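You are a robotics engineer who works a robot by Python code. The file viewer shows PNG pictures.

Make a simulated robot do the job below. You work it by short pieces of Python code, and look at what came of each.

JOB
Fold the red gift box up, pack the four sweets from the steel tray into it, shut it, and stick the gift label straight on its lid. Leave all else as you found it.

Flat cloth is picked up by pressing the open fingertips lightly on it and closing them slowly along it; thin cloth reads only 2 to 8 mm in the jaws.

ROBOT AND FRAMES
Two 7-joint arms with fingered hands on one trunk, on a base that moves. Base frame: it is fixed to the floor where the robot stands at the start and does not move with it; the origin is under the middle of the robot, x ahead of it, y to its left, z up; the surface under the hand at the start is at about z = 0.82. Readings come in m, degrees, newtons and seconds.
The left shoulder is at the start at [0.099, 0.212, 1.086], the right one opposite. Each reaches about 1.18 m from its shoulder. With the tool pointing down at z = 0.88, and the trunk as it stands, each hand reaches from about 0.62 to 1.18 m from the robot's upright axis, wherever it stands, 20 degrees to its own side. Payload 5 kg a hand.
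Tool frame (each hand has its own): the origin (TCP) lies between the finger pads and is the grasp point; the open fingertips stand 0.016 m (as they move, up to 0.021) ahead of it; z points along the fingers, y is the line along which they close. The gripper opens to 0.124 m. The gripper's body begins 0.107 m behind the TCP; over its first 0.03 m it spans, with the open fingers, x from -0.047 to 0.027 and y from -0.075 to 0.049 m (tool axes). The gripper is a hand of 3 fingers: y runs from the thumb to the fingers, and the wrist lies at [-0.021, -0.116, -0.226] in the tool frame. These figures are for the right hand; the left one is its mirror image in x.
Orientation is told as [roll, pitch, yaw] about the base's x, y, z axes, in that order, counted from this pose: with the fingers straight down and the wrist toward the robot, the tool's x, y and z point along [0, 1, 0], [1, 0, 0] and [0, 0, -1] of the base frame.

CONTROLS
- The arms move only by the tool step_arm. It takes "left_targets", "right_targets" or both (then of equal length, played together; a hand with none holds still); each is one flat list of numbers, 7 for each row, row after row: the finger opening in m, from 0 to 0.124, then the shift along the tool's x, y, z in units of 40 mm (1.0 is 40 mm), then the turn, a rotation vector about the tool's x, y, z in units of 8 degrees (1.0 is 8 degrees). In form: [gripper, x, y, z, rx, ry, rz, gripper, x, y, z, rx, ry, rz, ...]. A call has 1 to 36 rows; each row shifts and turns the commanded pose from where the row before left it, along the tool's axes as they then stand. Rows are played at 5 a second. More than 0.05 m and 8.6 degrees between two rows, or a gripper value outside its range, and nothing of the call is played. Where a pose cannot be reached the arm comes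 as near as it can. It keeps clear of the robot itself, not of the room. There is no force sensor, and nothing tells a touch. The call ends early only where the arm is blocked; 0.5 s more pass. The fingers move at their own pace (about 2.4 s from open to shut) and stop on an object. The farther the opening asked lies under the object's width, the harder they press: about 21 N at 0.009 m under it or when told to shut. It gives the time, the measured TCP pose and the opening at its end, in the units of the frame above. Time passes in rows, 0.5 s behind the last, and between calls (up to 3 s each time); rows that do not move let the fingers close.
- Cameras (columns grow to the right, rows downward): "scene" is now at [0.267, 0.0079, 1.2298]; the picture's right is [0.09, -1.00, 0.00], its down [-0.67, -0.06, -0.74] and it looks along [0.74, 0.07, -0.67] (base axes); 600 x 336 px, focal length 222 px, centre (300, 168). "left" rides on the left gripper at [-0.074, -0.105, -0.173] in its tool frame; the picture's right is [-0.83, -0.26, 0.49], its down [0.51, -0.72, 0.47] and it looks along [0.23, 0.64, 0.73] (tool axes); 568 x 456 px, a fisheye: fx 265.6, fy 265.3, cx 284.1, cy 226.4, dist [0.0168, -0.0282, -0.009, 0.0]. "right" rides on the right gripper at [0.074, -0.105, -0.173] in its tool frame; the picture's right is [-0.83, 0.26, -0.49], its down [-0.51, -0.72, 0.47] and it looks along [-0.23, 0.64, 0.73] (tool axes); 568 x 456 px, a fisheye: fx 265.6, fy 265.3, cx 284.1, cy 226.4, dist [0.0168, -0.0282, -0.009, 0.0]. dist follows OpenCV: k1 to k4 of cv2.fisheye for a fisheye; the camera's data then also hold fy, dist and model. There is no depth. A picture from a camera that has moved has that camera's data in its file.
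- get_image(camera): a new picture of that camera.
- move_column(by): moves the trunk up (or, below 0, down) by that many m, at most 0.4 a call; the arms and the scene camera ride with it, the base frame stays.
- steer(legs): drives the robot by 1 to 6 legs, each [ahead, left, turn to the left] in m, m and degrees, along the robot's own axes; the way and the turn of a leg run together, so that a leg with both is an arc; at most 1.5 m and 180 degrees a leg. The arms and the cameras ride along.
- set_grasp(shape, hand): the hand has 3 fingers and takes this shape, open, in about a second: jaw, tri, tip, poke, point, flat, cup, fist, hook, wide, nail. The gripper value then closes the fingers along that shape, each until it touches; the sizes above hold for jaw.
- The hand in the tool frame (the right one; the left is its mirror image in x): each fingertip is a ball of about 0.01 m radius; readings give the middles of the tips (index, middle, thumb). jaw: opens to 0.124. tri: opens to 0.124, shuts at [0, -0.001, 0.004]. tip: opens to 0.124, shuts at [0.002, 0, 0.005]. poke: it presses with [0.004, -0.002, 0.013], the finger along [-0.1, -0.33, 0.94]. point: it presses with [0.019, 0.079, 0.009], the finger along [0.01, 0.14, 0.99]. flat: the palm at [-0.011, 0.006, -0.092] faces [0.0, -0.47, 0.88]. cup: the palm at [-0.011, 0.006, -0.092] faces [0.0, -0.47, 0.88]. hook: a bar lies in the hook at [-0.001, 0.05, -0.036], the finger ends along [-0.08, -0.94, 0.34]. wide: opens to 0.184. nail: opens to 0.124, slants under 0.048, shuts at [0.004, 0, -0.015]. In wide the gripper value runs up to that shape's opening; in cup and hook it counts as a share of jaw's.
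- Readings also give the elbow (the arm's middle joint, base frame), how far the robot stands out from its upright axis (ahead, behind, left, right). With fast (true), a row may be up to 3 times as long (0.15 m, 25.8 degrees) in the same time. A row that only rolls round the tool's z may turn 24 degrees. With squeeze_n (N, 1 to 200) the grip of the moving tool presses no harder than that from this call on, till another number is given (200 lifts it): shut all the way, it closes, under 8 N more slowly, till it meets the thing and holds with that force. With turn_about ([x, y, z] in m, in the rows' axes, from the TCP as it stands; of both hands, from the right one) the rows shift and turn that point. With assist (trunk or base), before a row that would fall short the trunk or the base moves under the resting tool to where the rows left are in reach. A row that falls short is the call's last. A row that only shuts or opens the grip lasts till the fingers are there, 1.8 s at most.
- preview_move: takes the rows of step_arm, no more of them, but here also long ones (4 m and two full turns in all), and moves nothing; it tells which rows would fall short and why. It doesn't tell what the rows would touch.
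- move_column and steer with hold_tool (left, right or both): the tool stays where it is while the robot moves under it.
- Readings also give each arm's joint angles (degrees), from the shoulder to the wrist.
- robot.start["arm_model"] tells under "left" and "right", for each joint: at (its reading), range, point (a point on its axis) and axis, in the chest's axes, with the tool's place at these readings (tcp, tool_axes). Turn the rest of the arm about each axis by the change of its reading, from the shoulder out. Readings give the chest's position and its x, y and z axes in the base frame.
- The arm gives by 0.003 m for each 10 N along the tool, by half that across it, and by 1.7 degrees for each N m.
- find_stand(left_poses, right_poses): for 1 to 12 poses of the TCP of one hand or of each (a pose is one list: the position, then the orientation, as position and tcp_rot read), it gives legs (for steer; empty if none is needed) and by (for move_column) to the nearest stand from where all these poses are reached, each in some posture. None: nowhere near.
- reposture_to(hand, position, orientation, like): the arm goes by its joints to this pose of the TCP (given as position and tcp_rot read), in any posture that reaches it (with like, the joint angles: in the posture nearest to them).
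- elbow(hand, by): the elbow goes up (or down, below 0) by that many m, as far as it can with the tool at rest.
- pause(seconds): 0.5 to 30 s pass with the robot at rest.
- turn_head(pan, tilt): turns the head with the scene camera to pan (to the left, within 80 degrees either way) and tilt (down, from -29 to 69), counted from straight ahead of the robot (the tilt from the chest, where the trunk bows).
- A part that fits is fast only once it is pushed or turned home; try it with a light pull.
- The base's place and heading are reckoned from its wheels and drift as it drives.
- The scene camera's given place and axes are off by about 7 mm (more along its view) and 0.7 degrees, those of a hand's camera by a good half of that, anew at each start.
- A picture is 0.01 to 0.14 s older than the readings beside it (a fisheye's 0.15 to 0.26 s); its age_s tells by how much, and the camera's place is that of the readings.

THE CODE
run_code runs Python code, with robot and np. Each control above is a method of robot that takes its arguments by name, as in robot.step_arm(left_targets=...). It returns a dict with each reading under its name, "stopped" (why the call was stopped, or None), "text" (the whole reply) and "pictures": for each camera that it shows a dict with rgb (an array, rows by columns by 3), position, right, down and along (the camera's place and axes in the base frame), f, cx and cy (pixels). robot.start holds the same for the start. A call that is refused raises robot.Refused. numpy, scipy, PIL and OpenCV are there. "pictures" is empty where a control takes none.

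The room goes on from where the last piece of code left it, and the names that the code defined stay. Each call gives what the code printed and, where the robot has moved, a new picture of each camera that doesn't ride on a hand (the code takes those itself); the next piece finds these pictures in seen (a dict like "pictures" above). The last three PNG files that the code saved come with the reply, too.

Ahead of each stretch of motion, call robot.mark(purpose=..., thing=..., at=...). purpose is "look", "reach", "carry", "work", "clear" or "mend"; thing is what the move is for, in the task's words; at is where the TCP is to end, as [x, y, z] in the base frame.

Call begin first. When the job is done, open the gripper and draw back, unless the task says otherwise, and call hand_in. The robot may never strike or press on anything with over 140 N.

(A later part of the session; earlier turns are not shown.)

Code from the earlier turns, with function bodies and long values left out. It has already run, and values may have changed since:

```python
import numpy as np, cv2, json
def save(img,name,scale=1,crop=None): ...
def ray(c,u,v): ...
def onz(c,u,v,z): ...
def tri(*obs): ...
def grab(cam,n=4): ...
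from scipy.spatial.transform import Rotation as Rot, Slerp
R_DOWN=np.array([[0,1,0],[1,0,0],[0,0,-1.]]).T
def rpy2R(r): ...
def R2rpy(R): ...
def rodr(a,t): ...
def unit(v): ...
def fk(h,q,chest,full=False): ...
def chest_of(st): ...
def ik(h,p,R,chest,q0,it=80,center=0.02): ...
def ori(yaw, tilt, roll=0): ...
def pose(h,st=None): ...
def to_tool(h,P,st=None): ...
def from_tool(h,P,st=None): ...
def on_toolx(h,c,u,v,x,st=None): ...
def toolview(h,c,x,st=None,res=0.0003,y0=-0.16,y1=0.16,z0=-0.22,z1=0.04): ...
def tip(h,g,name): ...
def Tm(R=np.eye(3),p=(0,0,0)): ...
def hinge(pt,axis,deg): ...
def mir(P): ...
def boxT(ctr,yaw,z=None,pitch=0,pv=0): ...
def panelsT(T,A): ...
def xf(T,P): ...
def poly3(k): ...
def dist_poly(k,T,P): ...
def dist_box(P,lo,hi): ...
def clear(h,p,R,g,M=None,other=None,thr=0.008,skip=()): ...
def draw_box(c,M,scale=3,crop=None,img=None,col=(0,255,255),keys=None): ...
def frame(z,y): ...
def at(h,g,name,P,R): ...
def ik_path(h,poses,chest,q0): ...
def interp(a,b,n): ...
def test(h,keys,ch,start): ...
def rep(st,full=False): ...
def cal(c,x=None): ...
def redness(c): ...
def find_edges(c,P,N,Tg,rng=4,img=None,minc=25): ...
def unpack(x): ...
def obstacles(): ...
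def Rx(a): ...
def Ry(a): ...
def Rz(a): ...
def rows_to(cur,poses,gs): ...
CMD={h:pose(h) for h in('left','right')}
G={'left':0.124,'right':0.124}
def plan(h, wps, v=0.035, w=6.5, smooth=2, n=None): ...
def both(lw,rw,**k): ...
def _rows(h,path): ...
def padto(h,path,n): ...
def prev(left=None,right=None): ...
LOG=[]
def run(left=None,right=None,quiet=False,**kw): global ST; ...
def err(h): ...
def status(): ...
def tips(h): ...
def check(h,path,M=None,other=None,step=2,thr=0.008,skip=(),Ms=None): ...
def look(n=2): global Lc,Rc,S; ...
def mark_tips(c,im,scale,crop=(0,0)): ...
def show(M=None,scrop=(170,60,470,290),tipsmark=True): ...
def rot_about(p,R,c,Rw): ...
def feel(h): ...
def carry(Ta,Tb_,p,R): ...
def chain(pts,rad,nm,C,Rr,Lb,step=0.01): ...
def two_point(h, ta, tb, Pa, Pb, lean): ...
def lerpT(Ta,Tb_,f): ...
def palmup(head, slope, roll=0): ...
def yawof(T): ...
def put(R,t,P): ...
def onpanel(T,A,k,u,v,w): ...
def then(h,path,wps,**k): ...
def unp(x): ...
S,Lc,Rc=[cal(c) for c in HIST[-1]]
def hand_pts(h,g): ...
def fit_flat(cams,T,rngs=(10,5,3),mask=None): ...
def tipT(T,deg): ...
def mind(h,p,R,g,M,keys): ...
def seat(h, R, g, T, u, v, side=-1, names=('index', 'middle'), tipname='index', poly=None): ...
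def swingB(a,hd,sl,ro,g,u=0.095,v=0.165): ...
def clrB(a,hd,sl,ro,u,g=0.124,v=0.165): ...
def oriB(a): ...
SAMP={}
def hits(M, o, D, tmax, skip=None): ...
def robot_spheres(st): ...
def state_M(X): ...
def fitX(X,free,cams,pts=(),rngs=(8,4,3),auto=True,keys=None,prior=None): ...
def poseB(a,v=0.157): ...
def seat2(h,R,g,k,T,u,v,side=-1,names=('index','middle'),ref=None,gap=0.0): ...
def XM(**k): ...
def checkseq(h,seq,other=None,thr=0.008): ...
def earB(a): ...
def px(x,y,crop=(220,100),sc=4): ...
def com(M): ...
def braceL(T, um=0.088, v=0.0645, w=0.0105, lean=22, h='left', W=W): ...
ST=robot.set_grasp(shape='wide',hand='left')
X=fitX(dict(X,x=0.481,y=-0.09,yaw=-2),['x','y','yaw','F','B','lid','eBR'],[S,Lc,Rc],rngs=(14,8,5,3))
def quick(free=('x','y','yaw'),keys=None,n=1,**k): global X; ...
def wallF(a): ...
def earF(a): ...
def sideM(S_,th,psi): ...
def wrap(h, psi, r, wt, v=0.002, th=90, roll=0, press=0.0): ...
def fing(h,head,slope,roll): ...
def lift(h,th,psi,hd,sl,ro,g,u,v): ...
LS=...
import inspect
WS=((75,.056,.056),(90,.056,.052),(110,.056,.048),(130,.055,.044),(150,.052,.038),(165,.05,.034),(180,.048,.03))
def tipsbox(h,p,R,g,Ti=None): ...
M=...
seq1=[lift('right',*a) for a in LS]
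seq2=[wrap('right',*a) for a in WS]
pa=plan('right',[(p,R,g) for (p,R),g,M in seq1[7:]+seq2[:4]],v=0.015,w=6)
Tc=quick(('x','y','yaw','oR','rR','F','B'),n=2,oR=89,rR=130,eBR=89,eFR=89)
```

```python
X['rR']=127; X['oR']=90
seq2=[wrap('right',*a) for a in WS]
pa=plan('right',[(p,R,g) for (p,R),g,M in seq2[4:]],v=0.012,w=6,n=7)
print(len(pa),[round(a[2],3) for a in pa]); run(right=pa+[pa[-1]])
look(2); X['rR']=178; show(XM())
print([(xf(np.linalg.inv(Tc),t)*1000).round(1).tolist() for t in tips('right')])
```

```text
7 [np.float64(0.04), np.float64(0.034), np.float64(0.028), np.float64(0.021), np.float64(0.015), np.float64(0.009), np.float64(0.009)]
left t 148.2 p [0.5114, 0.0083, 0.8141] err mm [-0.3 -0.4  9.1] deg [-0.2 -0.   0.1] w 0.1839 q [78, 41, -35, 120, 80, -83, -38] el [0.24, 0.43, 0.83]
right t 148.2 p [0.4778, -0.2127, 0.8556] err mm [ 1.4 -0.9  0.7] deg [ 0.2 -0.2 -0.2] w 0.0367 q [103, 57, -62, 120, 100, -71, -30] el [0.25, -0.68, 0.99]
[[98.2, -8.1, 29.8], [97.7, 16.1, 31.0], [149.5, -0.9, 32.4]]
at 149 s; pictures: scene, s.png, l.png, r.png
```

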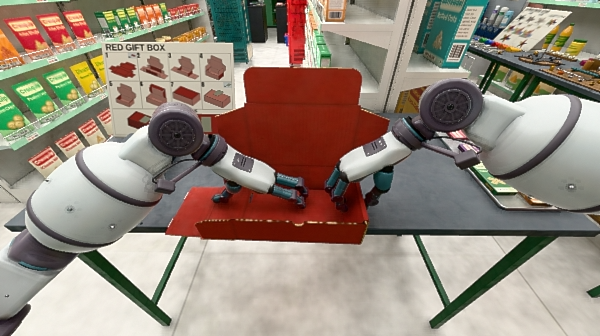

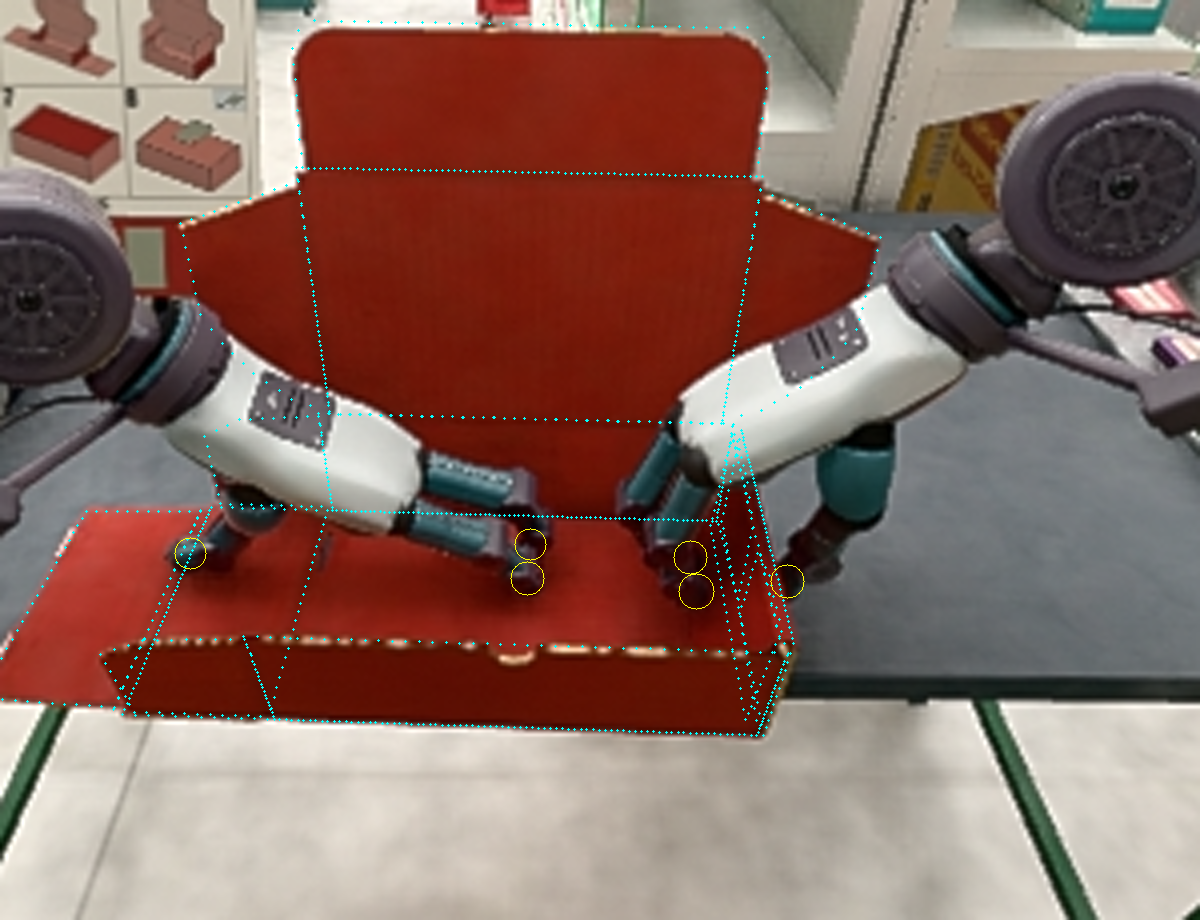

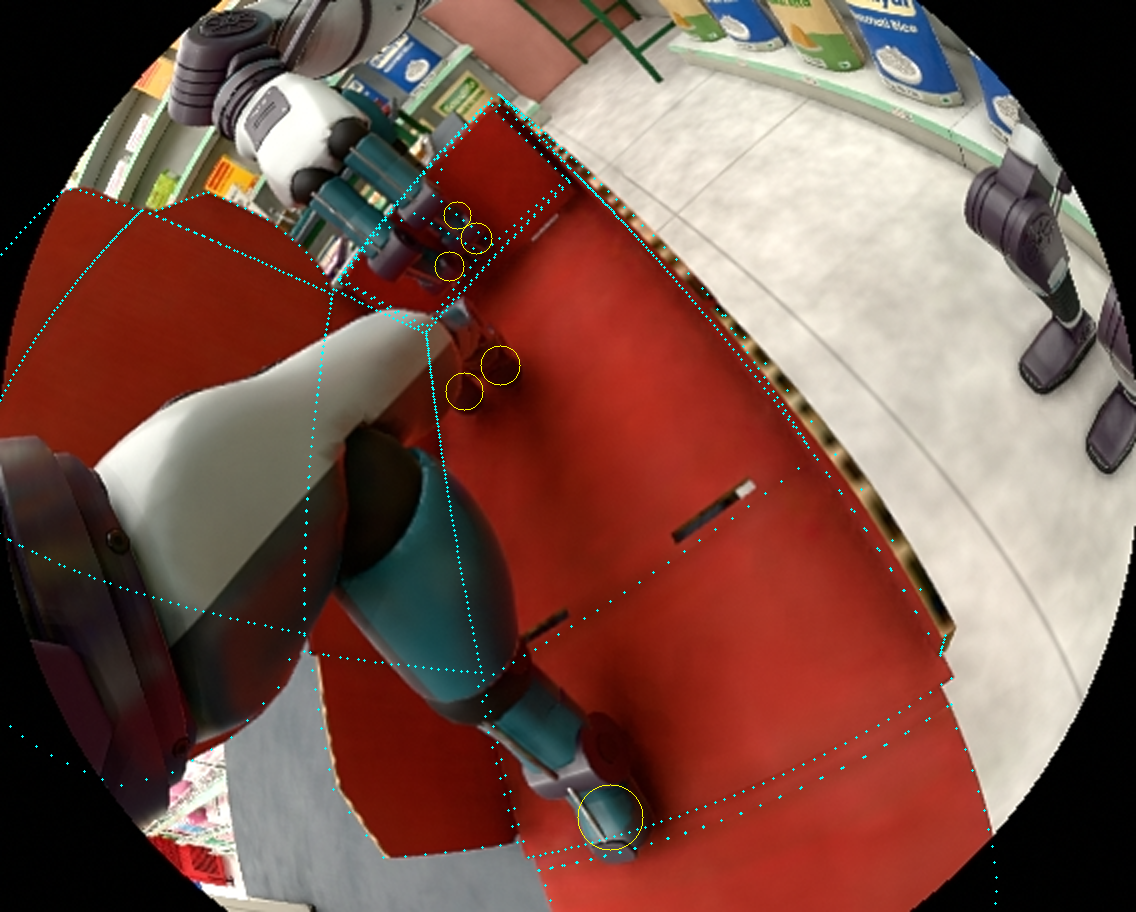

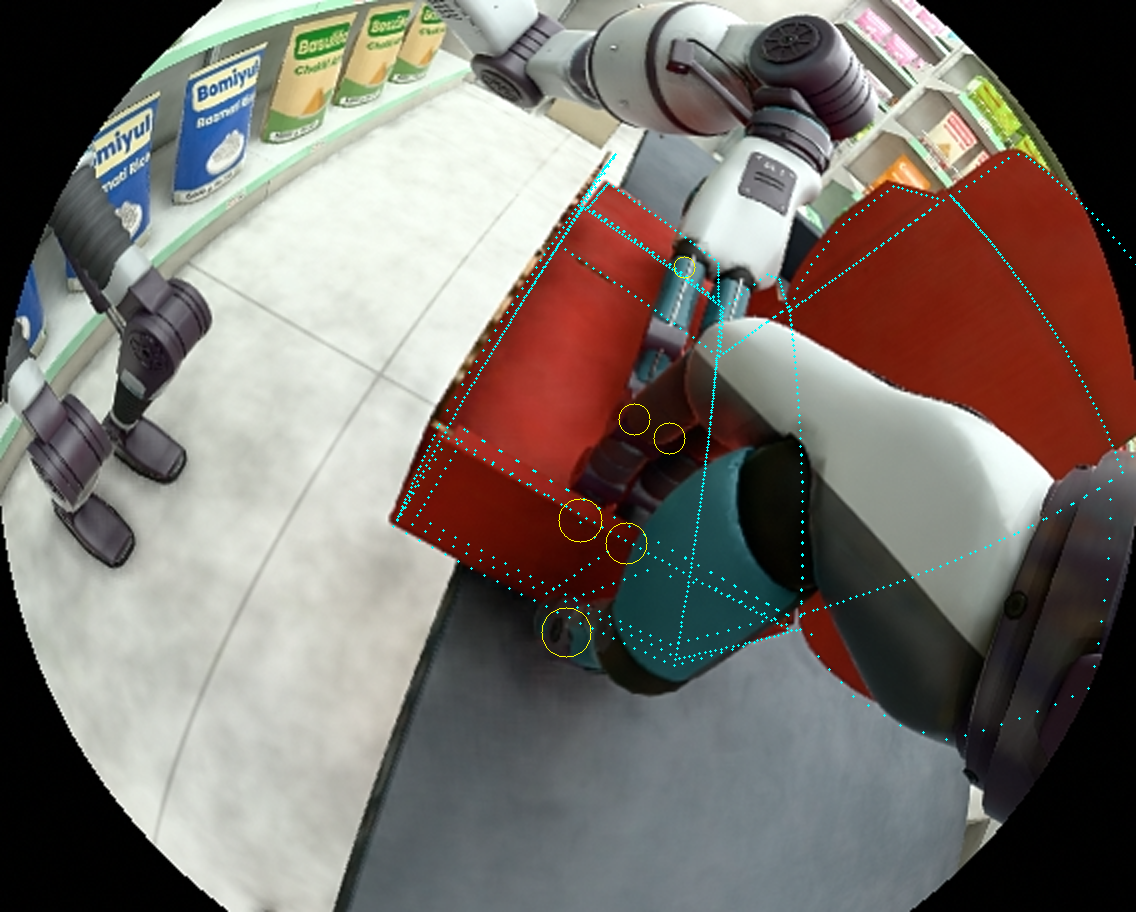

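```python
print(ST['text'])
print([ (l['time'],[s for s in l['text'].split('\n') if 'squeeze' in s or ' N' in s]) for l in LOG if 'squeeze' in l['text']])
save(Lc['rgb'],'a.png',5,(180,30,330,180))
save(S['rgb'],'b.png',8,(310,160,400,250))
save(Rc['rgb'],'c.png',4,(180,180,380,360))
print([tip('right',0.031,n) for n in('index','middle','thumb')])
```

```text
time: 148.2
left_position: [0.5114, 0.0083, 0.8141]
left_tcp_rot: [12.0, -0.8, -92.5]
left_width: 0.1839
left_shape: wide
left_fingertips: [[-0.0083, 0.1007, -0.0192], [0.0155, 0.1016, -0.0181], [0.0004, -0.1028, -0.0207]]
left_joint angles: [77.5, 41.4, -35.2, 120.5, 79.6, -83.3, -38.4]
left_elbow: [0.2436, 0.43, 0.8279]
right_position: [0.4778, -0.2127, 0.8556]
right_tcp_rot: [-0.2, 0.6, 88.2]
right_width: 0.0367
right_shape: jaw
right_fingertips: [[0.0081, 0.0278, 0.0045], [-0.0161, 0.0284, 0.0034], [0.0007, -0.0235, 0.0024]]
right_joint angles: [102.9, 56.8, -62.4, 120.1, 100.5, -70.9, -29.8]
right_elbow: [0.246, -0.6808, 0.9885]
right joints allow a turn about the tool's z of: [170.0, -160.0]
trunk travel left (down, up): [-0.275, 0.288]
robot x, y, heading: [-0.1236, -0.0831, -0.0]
stands out: [0.679, 0.298, 0.607, 0.684]
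chest position: [-0.0448, -0.0846, 1.0977]
chest axes: [[0.8081, -0.0001, -0.589], [0.0001, 1.0, 0.0], [0.589, 0.0, 0.8081]]
head pan, tilt: [0.0, 40.1]
[]
[array([0.0085    , 0.02492771, 0.00518072]), array([-0.0155    ,  0.02518072,  0.005     ]), array([ 0.        , -0.02575301,  0.00381928])]
at 149 s; pictures: a.png, b.png, c.png
```

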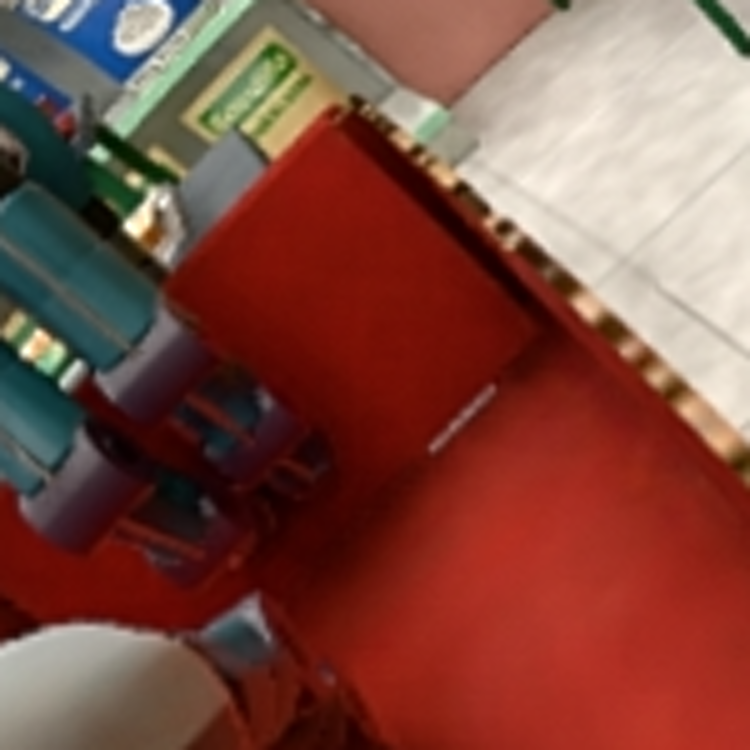

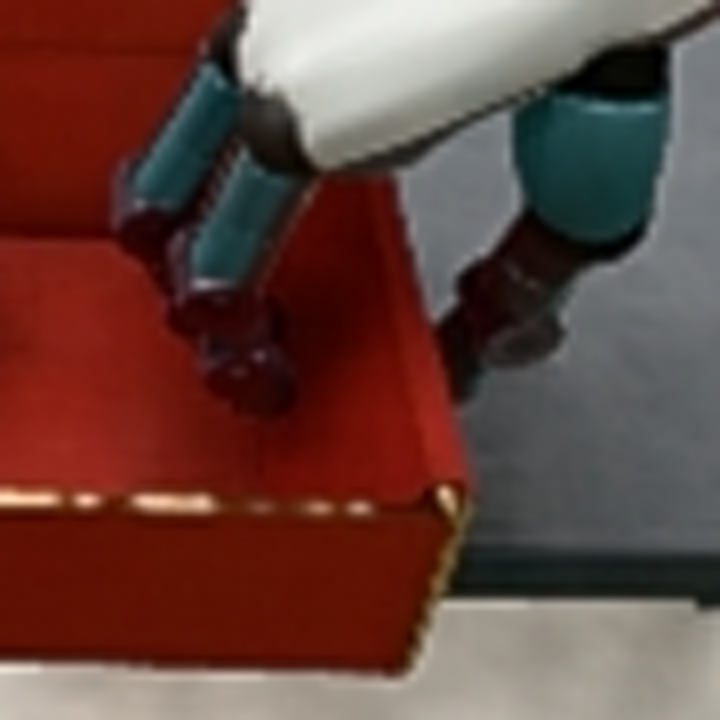

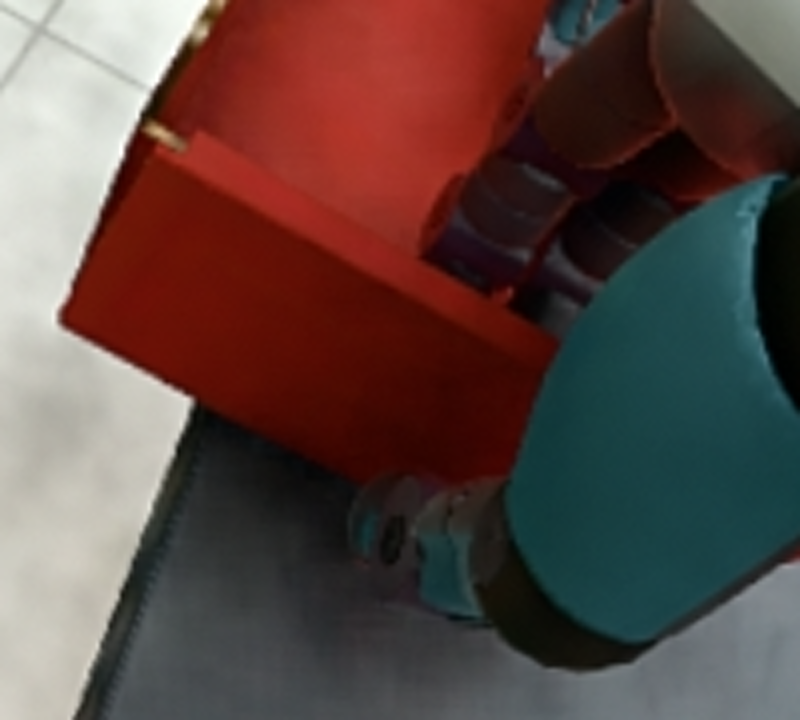

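```python
r=robot.get_image(camera='scene'); print(r['text'][:900])
```

```text
taken
at 149 s; pictures: none, as the robot has not moved
```

```python
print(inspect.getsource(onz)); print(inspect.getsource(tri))
Ti=np.linalg.inv(Tc)
for uv in[(266,120),(279,107),(288,95)]:
    print(uv,[(xf(Ti,onz(Lc,uv,z))*1000).round(1) for z in (0.8225,0.826)])
Y=fitX(dict(X,rR=165),['x','y','yaw','oR','F','B'],[S,Lc,Rc],rngs=(6,4,3),keys=[k for k in SAMP if k not in('iR','eBR','eFR')])
M=state_M(Y)
save(draw_box(Lc,M,6,(190,30,320,170),keys=['base','oR','sR','iR','F']),'a.png')
save(draw_box(S,M,10,(310,160,390,250),keys=['base','oR','sR','iR','F']),'b.png')
save(draw_box(Rc,M,5,(180,180,380,360),keys=['base','oR','sR','iR','F']),'c.png')
```

```text
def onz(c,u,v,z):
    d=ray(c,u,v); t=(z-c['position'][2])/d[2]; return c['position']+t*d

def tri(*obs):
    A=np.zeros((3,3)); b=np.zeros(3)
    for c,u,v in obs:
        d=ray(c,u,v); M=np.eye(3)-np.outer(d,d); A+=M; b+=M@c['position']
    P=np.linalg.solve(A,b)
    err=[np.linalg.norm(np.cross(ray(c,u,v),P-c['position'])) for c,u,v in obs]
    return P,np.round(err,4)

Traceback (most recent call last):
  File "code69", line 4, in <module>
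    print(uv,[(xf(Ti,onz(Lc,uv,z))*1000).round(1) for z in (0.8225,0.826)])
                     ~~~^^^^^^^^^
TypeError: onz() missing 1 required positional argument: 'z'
at 149 s; pictures: none, as the robot has not moved
```

```python
for uv in[(266,120),(279,107),(288,95)]:
    print(uv,[(xf(Ti,onz(Lc,*uv,z))*1000).round(1) for z in (0.8225,0.826)])
Y=fitX(dict(X,rR=165),['x','y','yaw','oR','F','B'],[S,Lc,Rc],rngs=(6,4,3),keys=[k for k in SAMP if k not in('iR','eBR','eFR')])
M=state_M(Y)
save(draw_box(Lc,M,6,(190,30,320,170),keys=['base','oR','sR','iR','F']),'a.png')
save(draw_box(S,M,10,(310,160,390,250),keys=['base','oR','sR','iR','F']),'b.png')
save(draw_box(Rc,M,5,(180,180,380,360),keys=['base','oR','sR','iR','F']),'c.png')
```

```text
(266, 120) [array([ 97.9, -28.6,   1.5]), array([ 90.6, -29.9,   5. ])]
(279, 107) [array([ 98.1, -51.7,   1.5]), array([ 90.8, -52.4,   5. ])]
(288, 95) [array([105.1, -69.9,   1.5]), array([ 97.6, -70.2,   5. ])]
{'x': 0.4817, 'y': -0.086, 'yaw': -1.5, 'F': 87.3, 'B': 86.4, 'lid': 0.0, 'eBR': 89.0, 'eFR': 89.0, 'oR': 89.0, 'rR': 165.0} med 0.41 {'base': 47, 'F': 94, 'lid': 4, 'tuck': 57, 'oR': 34, 'sR': 20, 'dR': 35, 'eFL': 34, 'oL': 21, 'iL': 44, 'dL': 30, 'eBL': 16}
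at 149 s; pictures: a.png, b.png, c.png
```

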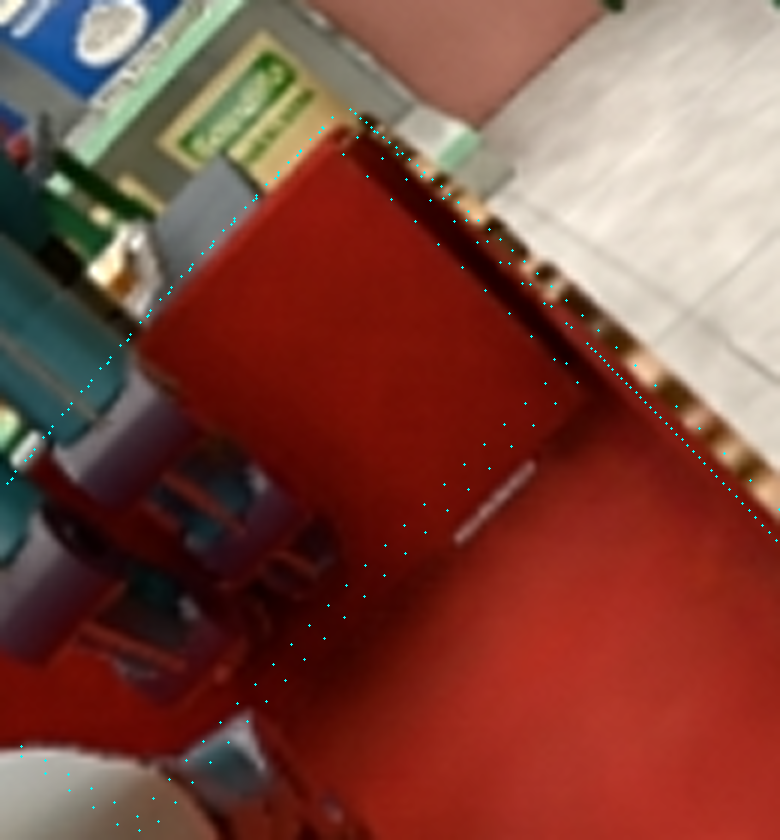

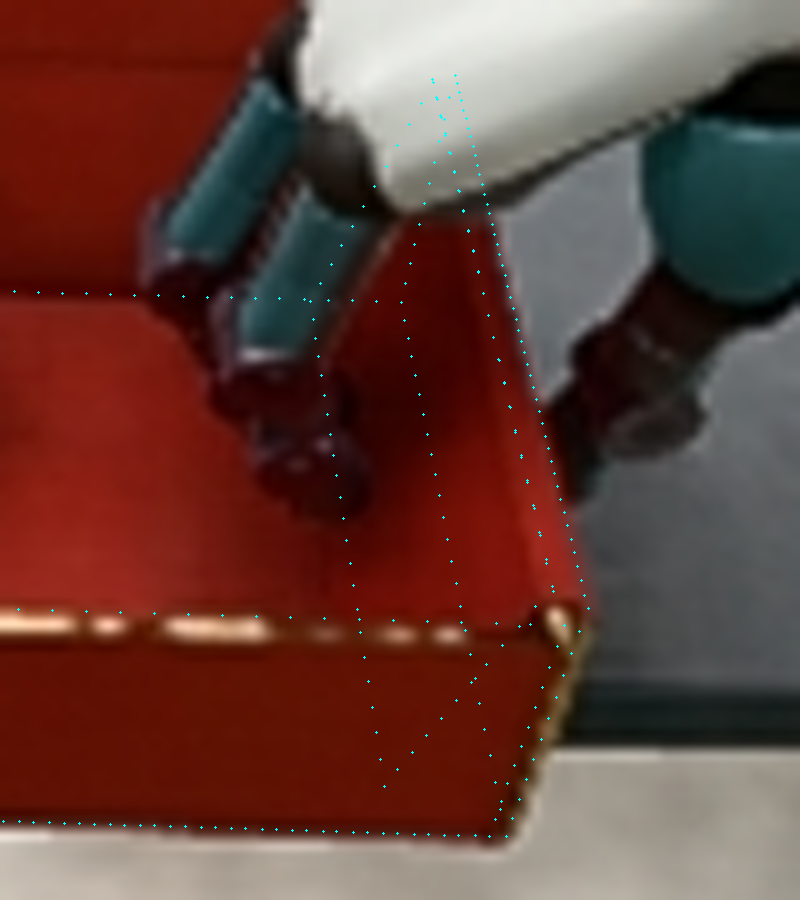

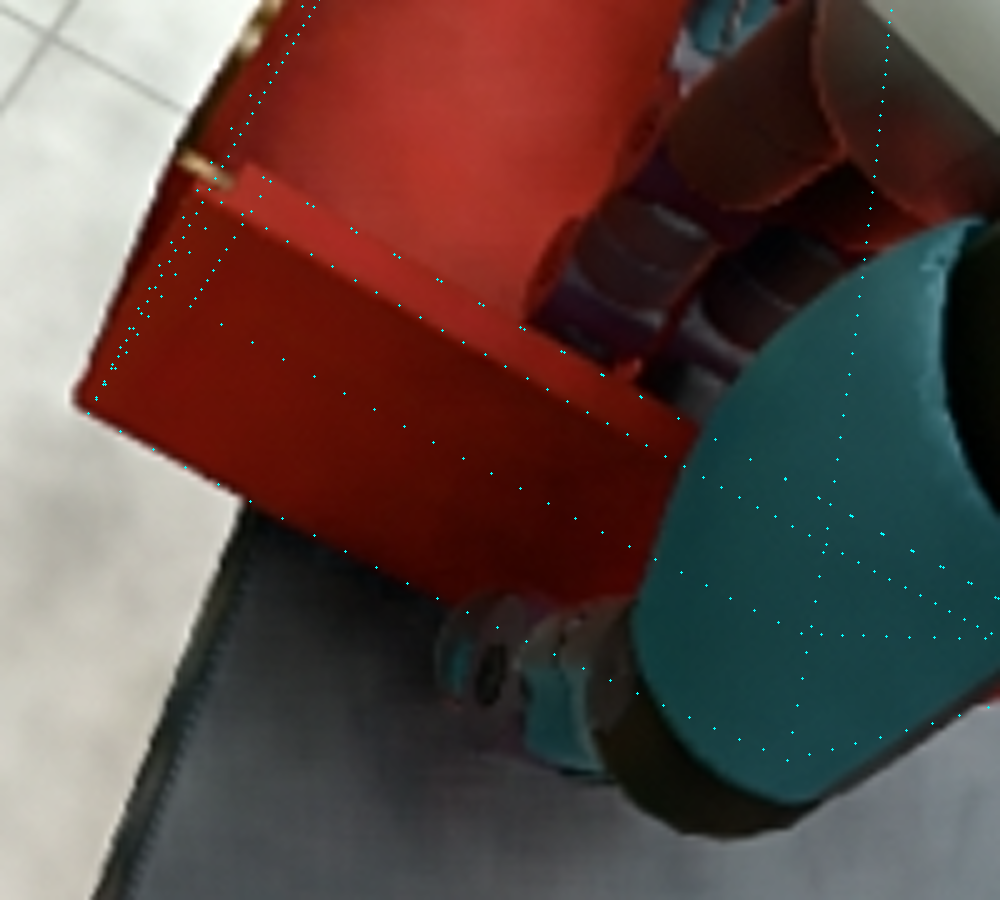

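```python
X.update(x=Y['x'],y=Y['y'],yaw=Y['yaw'],F=87.3,B=86.4,oR=89.5,rR=165); Tc=boxT([X['x'],X['y']],X['yaw']); Ti=np.linalg.inv(Tc)
eu,ev=Tc[:3,0],Tc[:3,1]
p0,R0=CMD['right']
p1=p0-eu*0.006-np.array([0,0,0.008])
pa=[(p0+(p1-p0)*0.5,R0,0.0),(p1,R0,0.0),(p1,R0,0.0),(p1,R0,0.0)]
run(right=pa)
print([(xf(Ti,t)*1000).round(1).tolist() for t in tips('right')],ST['right_fingertips'])
look(2); save(Lc['rgb'],'a.png',5,(180,30,330,180))
```

```text
left t 150.0 p [0.5118, 0.0081, 0.8125] err mm [ 0.1 -0.6  7.5] deg [-0.2 -0.   0.2] w 0.1836 q [77, 42, -35, 120, 80, -83, -38] el [0.24, 0.43, 0.83]
right t 150.0 p [0.4777, -0.2082, 0.8539] err mm [ 1.1 -2.4  7. ] deg [ 0.3 -0.2 -0.4] w 0.028 q [103, 56, -62, 120, 100, -71, -29] el [0.25, -0.68, 0.99]
[[101.1, -8.8, 28.7], [101.0, 15.9, 29.6], [140.1, -1.4, 30.9]] [[0.0083, 0.0212, 0.004], [-0.0164, 0.0215, 0.0032], [0.0006, -0.0178, 0.0022]]
at 150 s; pictures: scene, a.png
```

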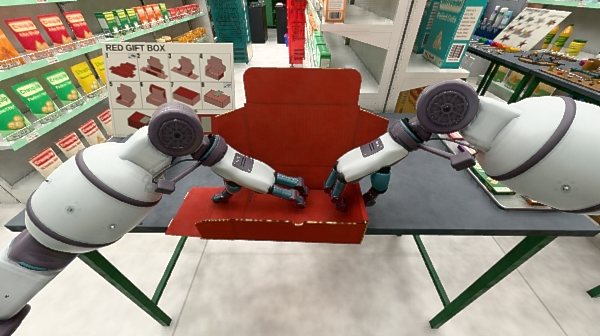

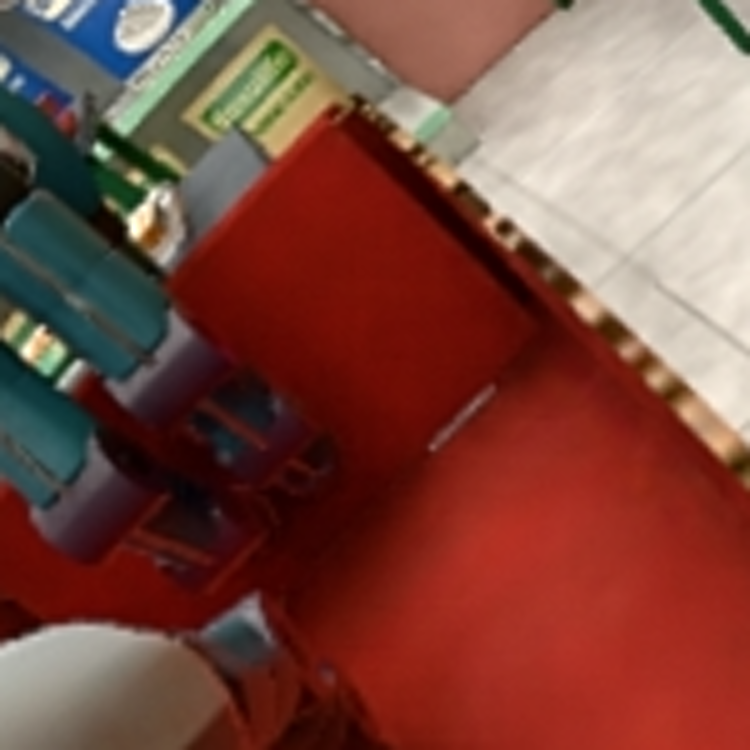

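```python
p2=p1+np.array([0,0,0.011])+eu*0.002
pa=[((p1+p2)/2,R0,0.0),(p2,R0,0.0),(p2,R0,0.0),(p2,R0,0.0)]
run(right=pa)
print([(xf(Ti,t)*1000).round(1).tolist() for t in tips('right')],ST['right_fingertips'])
look(2); save(Lc['rgb'],'a.png',5,(180,30,330,180))
```

```text
left t 150.9 p [0.5122, 0.0081, 0.8125] err mm [ 0.5 -0.6  7.5] deg [-0.1 -0.   0.3] w 0.1839 q [78, 42, -35, 120, 80, -83, -38] el [0.24, 0.43, 0.82]
right t 150.9 p [0.4774, -0.2081, 0.8561] err mm [ 0.9 -0.3 -1.8] deg [ 0.3 -0.2 -0.3] w 0.0246 q [103, 56, -62, 120, 100, -71, -29] el [0.25, -0.68, 0.99]
[[99.7, -8.6, 31.8], [99.4, 14.4, 31.0], [139.0, -2.7, 33.4]] [[0.0078, 0.0225, 0.0031], [-0.0152, 0.0229, 0.004], [0.0016, -0.0168, 0.0018]]
at 151 s; pictures: scene, a.png
```

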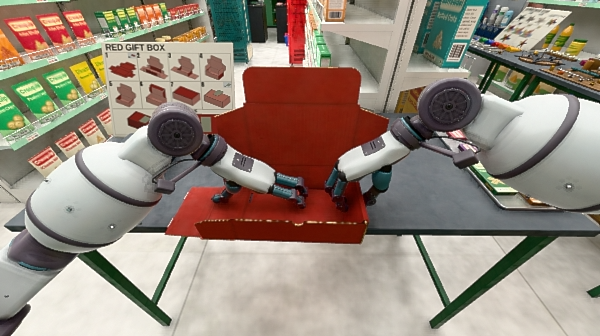

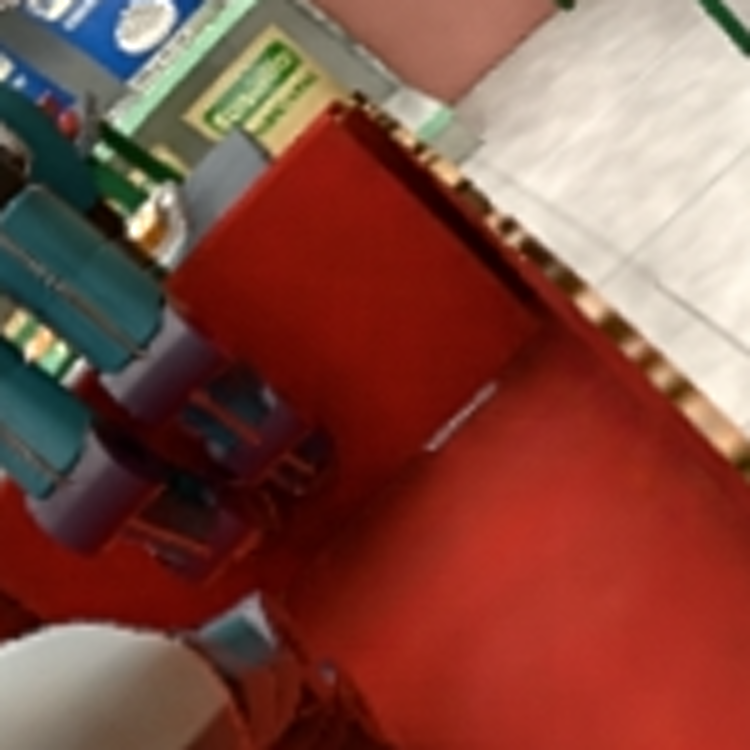

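```python
def B(u,v,w): return xf(Tc,[u,v,w])
pc=xf(Ti,CMD['right'][0]); print(pc)
p3=B(0.1185,pc[1],0.034); p4=B(0.1175,pc[1],0.0180); p5=B(0.120,pc[1],0.0180)
pa=[(p3,R0,0.032),((p3+p4)/2,R0,0.032),(p4,R0,0.032),(p4,R0,0.0),(p5,R0,0.0),(p5,R0,0.0),(p5,R0,0.0)]
run(right=pa,squeeze_n=60)
print([(xf(Ti,t)*1000).round(1).tolist() for t in tips('right')],ST['right_fingertips'])
look(2); save(Lc['rgb'],'a.png',5,(180,30,330,180))
```

```text
[ 0.12193011 -0.00185803  0.03693446]
left t 153.4 p [0.512, 0.0077, 0.8121] err mm [ 0.3 -1.   7.1] deg [-0.  -0.1  0.1] w 0.184 q [78, 41, -35, 120, 80, -84, -38] el [0.25, 0.43, 0.83]
right t 153.4 p [0.4779, -0.2063, 0.8389] err mm [ 1.3 -0.4 -0.1] deg [ 0.2 -0.2 -0.3] w 0.0256 q [102, 56, -64, 120, 99, -69, -30] el [0.25, -0.68, 0.98]
[[101.1, -9.9, 13.5], [99.5, 15.8, 14.5], [139.3, -0.6, 16.2]] [[0.0095, 0.0193, 0.0042], [-0.0162, 0.021, 0.0032], [0.0, -0.0189, 0.0019]]
at 153 s; pictures: scene, a.png
```

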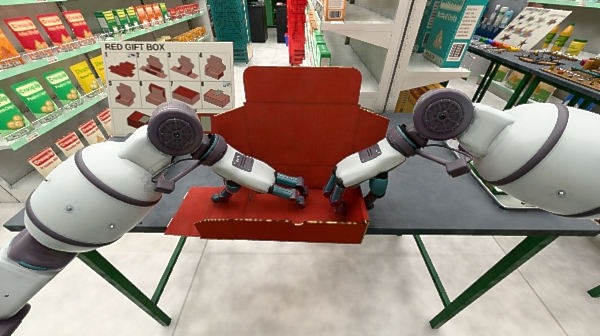

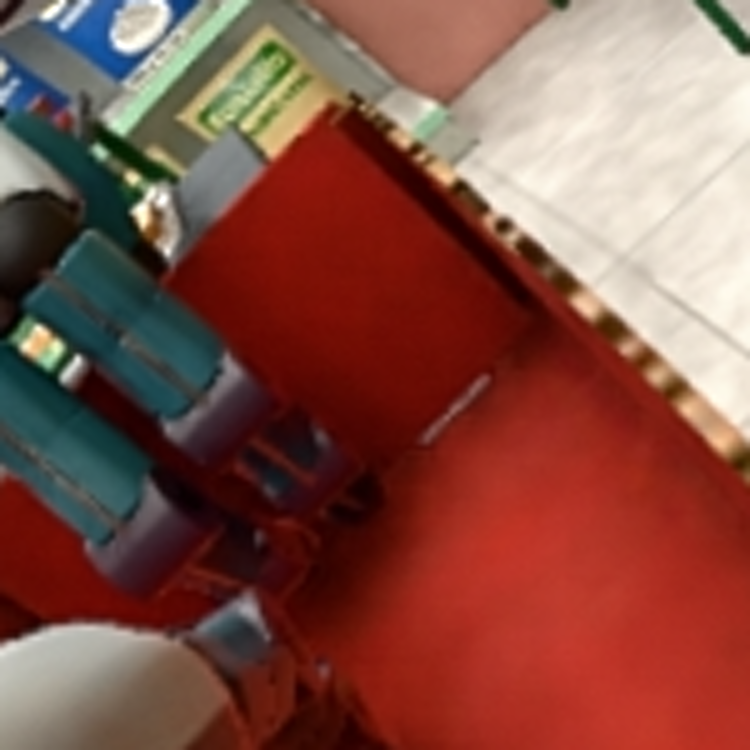

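```python
p6=B(0.1255,pc[1],0.0190)
pa=[(p5+(p6-p5)*s,R0,0.0) for s in(.33,.66,1,1)]
run(right=pa)
print([(xf(Ti,t)*1000).round(1).tolist() for t in tips('right')],ST['right_fingertips'])
look(2); save(Lc['rgb'],'a.png',5,(180,30,330,180))
```

```text
left t 154.3 p [0.5122, 0.0085, 0.8124] err mm [ 0.5 -0.2  7.4] deg [-0.  -0.1  0.2] w 0.1832 q [78, 42, -35, 121, 80, -84, -38] el [0.25, 0.43, 0.83]
right t 154.3 p [0.477, -0.2105, 0.8397] err mm [ 0.6  0.9 -0.3] deg [ 0.3 -0.2 -0.3] w 0.0226 q [102, 57, -64, 120, 100, -70, -30] el [0.24, -0.68, 0.98]
[[105.5, -9.9, 14.2], [104.1, 14.0, 15.1], [139.7, -0.7, 17.5]] [[0.0087, 0.0191, 0.0043], [-0.0152, 0.0206, 0.0035], [-0.0007, -0.0151, 0.0013]]
at 155 s; pictures: scene, a.png
```

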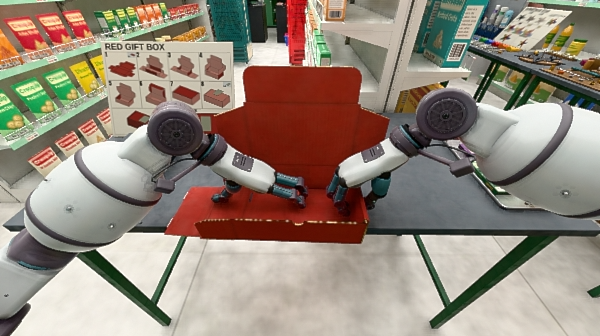

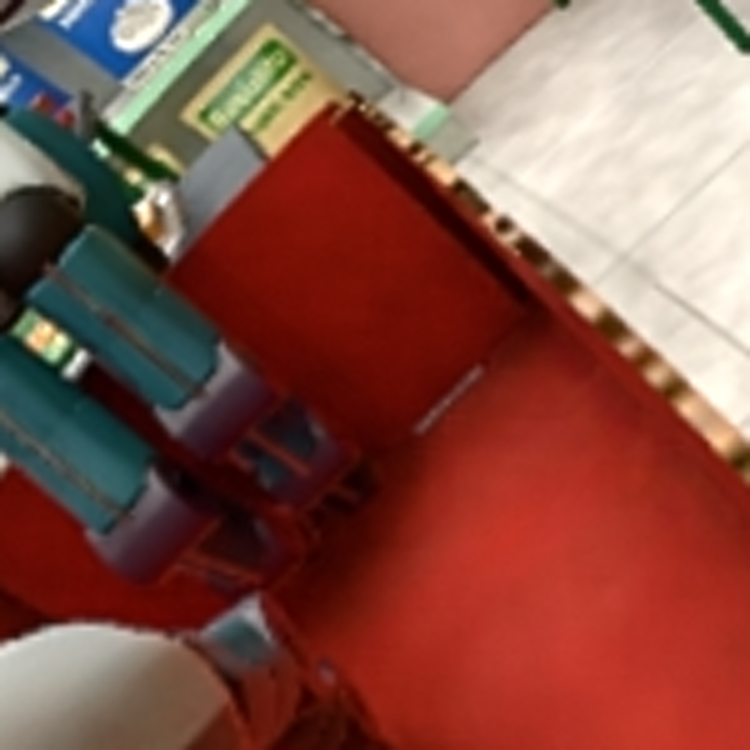

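```python
p7=B(0.1335,pc[1],0.0190)
pa=[(p6+(p7-p6)*s,R0,0.0) for s in(.33,.66,1,1)]
run(right=pa)
print([(xf(Ti,t)*1000).round(1).tolist() for t in tips('right')],ST['right_fingertips'])
look(2); save(Lc['rgb'],'a.png',5,(180,30,330,180)); save(Rc['rgb'],'c.png',4,(160,160,380,360))
```

```text
left t 156.1 p [0.5118, 0.0076, 0.8122] err mm [ 0.1 -1.1  7.2] deg [-0.  -0.1  0.2] w 0.1839 q [78, 41, -35, 121, 80, -84, -38] el [0.25, 0.43, 0.83]
right t 156.1 p [0.4759, -0.2171, 0.8389] err mm [-0.3  2.3 -1.1] deg [ 0.3 -0.2 -0.2] w 0.0147 q [102, 58, -63, 120, 100, -70, -31] el [0.24, -0.68, 0.99]
[[115.8, -10.7, 14.0], [114.9, 12.9, 14.1], [139.0, -2.8, 17.2]] [[0.0085, 0.0154, 0.0037], [-0.0151, 0.0164, 0.0037], [0.0005, -0.0078, 0.0008]]
at 156 s; pictures: scene, a.png, c.png
```

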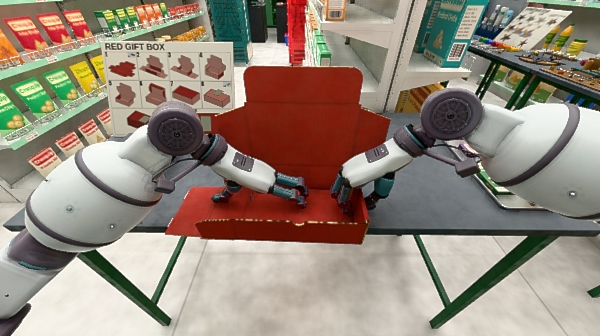

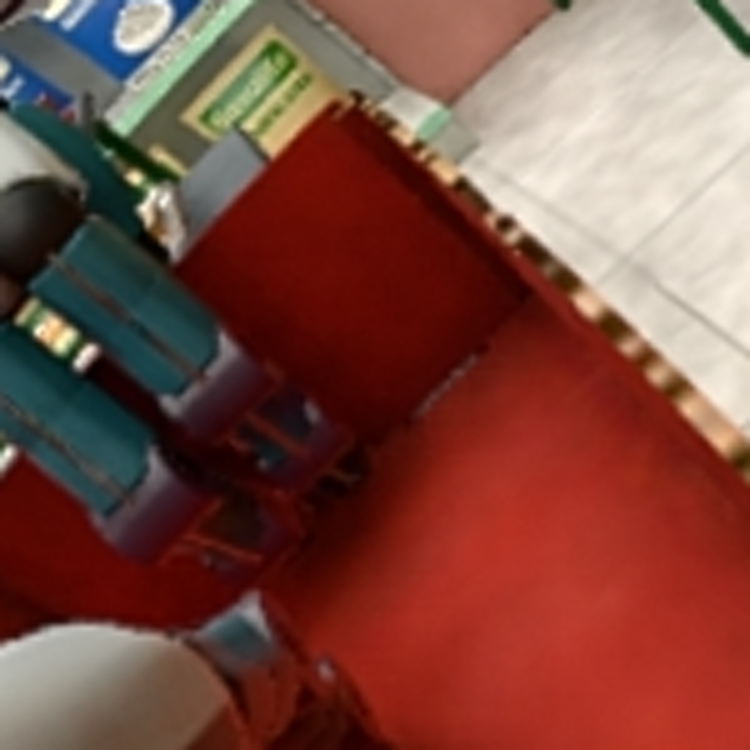

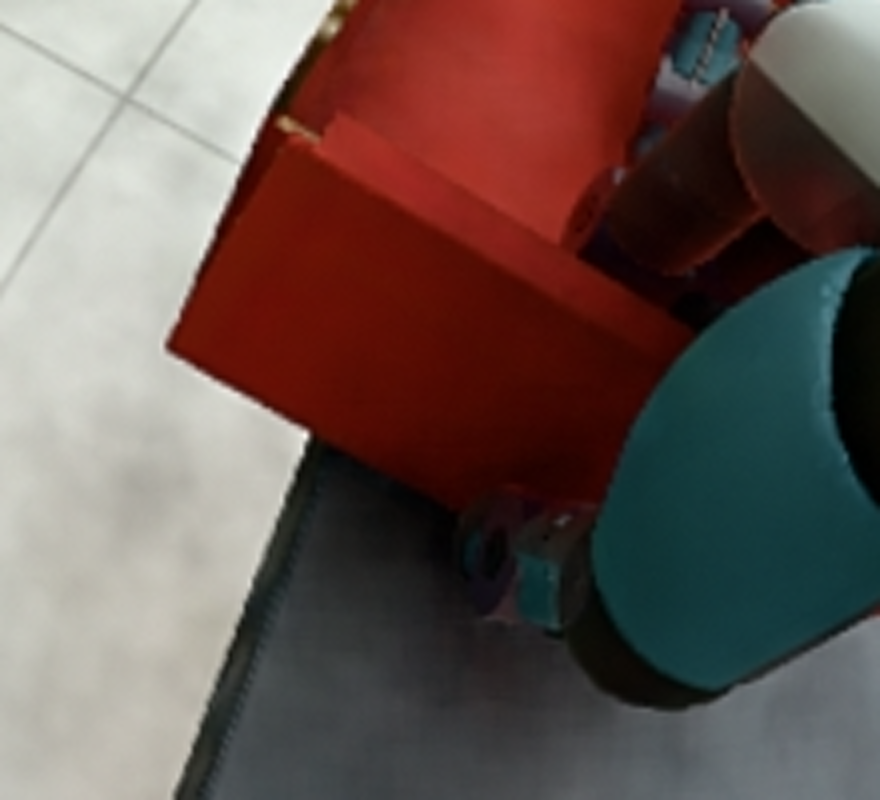

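```python
print(len(LOG))
def tipsL(l,h):
    p=np.array(l[h+'_position']); R=Rot.from_euler('xyz',l[h+'_tcp_rot'],degrees=True).as_matrix()@R_DOWN
    return np.array(l[h+'_fingertips'])@R.T+p
for l in LOG[-34:]:
    print(l['time'],l['left_shape'],(xf(Ti,tipsL(l,'left'))*1000).round(0).astype(int).tolist(),l['left_tcp_rot'],'|',l['right_shape'],(xf(Ti,tipsL(l,'right'))*1000).round(0).astype(int).tolist(),l['right_tcp_rot'],np.round(l['right_joint angles']).astype(int).tolist())
```

```text
58
60.7 tip [[129, -72, 0], [55, -52, 58], [-14, -75, 3]] [-7.8, 0.3, -90.6] | jaw [[280, 143, 111], [281, 120, 109], [297, 137, 252]] [-179.4, 84.1, 95.4] [95, 63, -45, 88, 132, -88, 110]
65.9 tip [[128, -74, 0], [53, -53, 57], [-12, -77, 1]] [-7.9, 0.4, -90.1] | jaw [[105, 162, 27], [111, 140, 24], [128, 156, 167]] [165.4, 82.5, 92.9] [94, 46, -51, 85, 125, -86, 104]
71.8 tip [[89, 3, 27], [17, -31, 80], [-52, -4, 27]] [41.9, -0.3, -88.7] | jaw [[104, 161, 35], [111, 140, 24], [127, 156, 168]] [166.0, 82.5, 93.5] [94, 46, -51, 85, 125, -86, 105]
75.8 tip [[91, 3, 16], [18, -31, 65], [-52, -3, 14]] [42.4, -0.6, -88.6] | jaw [[104, 161, 29], [111, 139, 24], [129, 156, 167]] [165.5, 82.5, 93.0] [94, 46, -51, 85, 125, -86, 104]
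78.2 tip [[86, 2, 10], [20, -32, 64], [-50, -5, 11]] [42.5, -0.7, -89.4] | jaw [[113, 125, 77], [121, 107, 62], [163, 50, 189]] [96.9, 54.4, 31.7] [84, 55, -40, 100, 125, -73, 78]
85.7 tip [[84, 1, 11], [19, -32, 64], [-46, -6, 12]] [42.3, -0.7, -88.8] | jaw [[122, 29, 87], [127, 29, 62], [202, -90, 100]] [76.9, 8.4, 31.0] [57, 61, -21, 116, 129, -58, 25]
88.6 tip [[83, 3, 11], [18, -32, 64], [-47, -5, 11]] [42.5, -0.7, -88.8] | jaw [[117, 116, 79], [124, 99, 64], [168, 38, 188]] [95.7, 52.7, 31.3] [83, 56, -40, 102, 125, -72, 76]
94.6 tip [[83, 2, 11], [18, -33, 65], [-47, -6, 12]] [42.5, -0.8, -89.0] | jaw [[128, 28, 78], [132, 32, 54], [207, -90, 90]] [76.8, 8.0, 30.8] [56, 62, -21, 115, 130, -58, 23]
97.1 tip [[84, 3, 12], [19, -32, 65], [-46, -4, 14]] [42.4, -0.7, -88.9] | jaw [[118, 108, 75], [124, 93, 59], [172, 25, 177]] [93.9, 49.5, 30.5] [81, 57, -39, 103, 126, -70, 72]
101.5 tip [[13, 8, 12], [-43, 13, 75], [-92, 7, 14]] [6.3, -0.4, -90.8] | jaw [[192, 111, 40], [198, 91, 29], [232, 55, 165]] [100.8, 65.0, 33.5] [82, 60, -41, 96, 128, -80, 81]
104.8 tip [[8, 9, 13], [-46, 13, 82], [-96, 9, 15]] [6.3, -0.8, -91.0] | jaw [[132, 30, 43], [125, 9, 36], [135, -19, 178]] [108.6, 73.8, 3.7] [74, 78, -45, 134, 100, -35, 138]
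106.3 tip [[12, 8, 12], [-44, 15, 78], [-96, 8, 15]] [6.2, -0.4, -90.7] | jaw [[201, 19, 42], [194, -4, 36], [205, -29, 178]] [110.5, 74.2, 5.5] [68, 89, -42, 131, 122, -32, 115]
108.0 tip [[37, -34, 26], [-36, -19, 84], [-95, 12, 23]] [22.2, -1.0, -110.8] | jaw [[247, 120, 41], [242, 97, 34], [252, 72, 176]] [110.2, 74.2, 5.4] [77, 79, -44, 115, 124, -44, 111]
112.0 wide [[96, 44, 17], [98, 66, 24], [-107, 60, 18]] [21.8, -0.8, -94.1] | jaw [[248, 119, 41], [243, 96, 35], [253, 71, 177]] [110.4, 74.2, 5.5] [77, 79, -44, 115, 124, -44, 111]
114.3 wide [[72, 42, 10], [74, 63, 17], [-132, 68, 9]] [22.1, -1.0, -96.7] | jaw [[173, 113, 41], [181, 93, 31], [211, 56, 167]] [101.4, 65.1, 31.7] [83, 60, -43, 99, 128, -75, 83]
116.4 wide [[73, 41, 10], [74, 63, 18], [-132, 68, 10]] [22.2, -1.2, -96.6] | jaw [[168, 63, 43], [172, 41, 34], [196, 10, 172]] [103.7, 68.3, 25.8] [78, 69, -42, 112, 128, -63, 92]
118.6 wide [[72, 41, 10], [74, 63, 18], [-131, 66, 10]] [22.1, -1.0, -96.7] | jaw [[108, 42, 41], [101, 19, 35], [111, -5, 177]] [109.3, 74.3, 2.3] [80, 74, -49, 134, 91, -36, 148]
120.3 wide [[71, 41, 10], [75, 63, 18], [-131, 66, 10]] [22.1, -1.1, -96.6] | jaw [[184, 30, 42], [177, 8, 34], [189, -17, 176]] [110.3, 74.3, 3.4] [73, 86, -46, 132, 113, -31, 125]
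123.3 wide [[71, 41, 10], [74, 63, 18], [-131, 66, 9]] [22.2, -1.0, -96.7] | jaw [[68, -104, 61], [66, -129, 62], [54, -101, 203]] [-33.0, 81.6, -128.9] [87, 68, -44, 142, 105, -62, 164]
125.3 wide [[71, 41, 9], [74, 63, 18], [-131, 66, 11]] [22.2, -1.0, -96.7] | jaw [[67, -41, 58], [65, -65, 54], [54, -41, 196]] [-21.9, 82.6, -116.6] [88, 64, -45, 133, 104, -66, 157]
127.7 wide [[71, 42, 10], [74, 63, 18], [-131, 65, 10]] [22.2, -1.2, -96.4] | jaw [[177, -97, 35], [171, -120, 38], [195, -87, 176]] [-127.6, 80.0, 132.4] [67, 93, -43, 135, 140, -44, 118]
130.0 wide [[72, 41, 10], [74, 64, 18], [-131, 65, 10]] [22.1, -1.1, -96.4] | jaw [[174, -35, 33], [171, -60, 34], [191, -41, 176]] [-165.7, 84.1, 99.0] [70, 83, -40, 127, 132, -51, 118]
132.1 wide [[71, 41, 10], [74, 64, 18], [-131, 65, 11]] [22.1, -1.1, -96.4] | jaw [[105, -14, 40], [110, -37, 35], [129, -42, 178]] [121.1, 78.5, 42.8] [77, 68, -42, 122, 124, -62, 110]
133.8 wide [[72, 41, 11], [74, 64, 18], [-131, 65, 10]] [22.1, -1.2, -96.4] | jaw [[179, -20, 40], [183, -44, 36], [204, -48, 179]] [121.9, 78.4, 43.5] [71, 76, -38, 119, 133, -65, 99]
136.9 wide [[5, 14, 10], [6, 37, 13], [-201, 26, 10]] [12.1, -0.7, -92.4] | jaw [[266, -59, -27], [268, -81, -37], [257, -123, 101]] [71.9, 65.8, -13.8] [61, 100, -46, 130, 135, -37, 77]
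140.1 wide [[6, 15, 10], [6, 38, 14], [-199, 26, 11]] [12.0, -0.6, -92.4] | jaw [[219, -29, 109], [230, -26, 86], [270, -159, 133]] [62.0, 12.3, 16.7] [76, 96, -49, 129, 143, -40, 16]
143.6 wide [[5, 13, 11], [7, 37, 15], [-198, 25, 12]] [12.0, -0.7, -92.4] | jaw [[114, -9, 140], [114, 16, 139], [194, -9, 82]] [7.1, -35.8, 81.9] [83, 68, -43, 116, 138, -54, -55]
146.1 wide [[5, 13, 11], [6, 37, 15], [-198, 25, 12]] [12.0, -0.7, -92.5] | jaw [[75, -10, 55], [73, 13, 56], [139, -2, 48]] [-0.3, -8.8, 88.4] [100, 58, -59, 120, 106, -64, -34]
148.2 wide [[5, 13, 12], [6, 37, 15], [-198, 25, 12]] [12.0, -0.8, -92.5] | jaw [[99, -8, 30], [98, 16, 31], [150, -1, 32]] [-0.2, 0.6, 88.2] [103, 57, -62, 120, 100, -71, -30]
150.0 wide [[6, 13, 9], [7, 37, 14], [-198, 25, 10]] [12.0, -0.8, -92.4] | jaw [[101, -9, 29], [101, 16, 30], [140, -1, 31]] [-0.2, 0.5, 88.0] [103, 56, -62, 120, 100, -71, -29]
150.9 wide [[7, 13, 10], [7, 38, 14], [-198, 25, 11]] [12.0, -0.7, -92.3] | jaw [[100, -9, 32], [99, 14, 31], [139, -3, 33]] [-0.2, 0.5, 88.1] [103, 56, -62, 120, 100, -71, -29]
153.4 wide [[7, 14, 10], [7, 37, 13], [-199, 26, 9]] [12.1, -0.6, -92.5] | jaw [[101, -10, 13], [100, 16, 15], [139, -1, 16]] [-0.2, 0.6, 88.1] [102, 56, -64, 120, 99, -69, -30]
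154.3 wide [[6, 13, 9], [6, 38, 13], [-199, 26, 11]] [12.1, -0.6, -92.4] | jaw [[105, -10, 14], [104, 14, 15], [140, -1, 18]] [-0.2, 0.5, 88.1] [102, 57, -64, 120, 100, -70, -30]
156.1 wide [[7, 13, 10], [7, 37, 13], [-198, 26, 10]] [12.1, -0.6, -92.4] | jaw [[116, -11, 14], [115, 13, 14], [139, -3, 17]] [-0.2, 0.5, 88.2] [102, 58, -63, 120, 100, -70, -31]
at 156 s; pictures: none, as the robot has not moved
```

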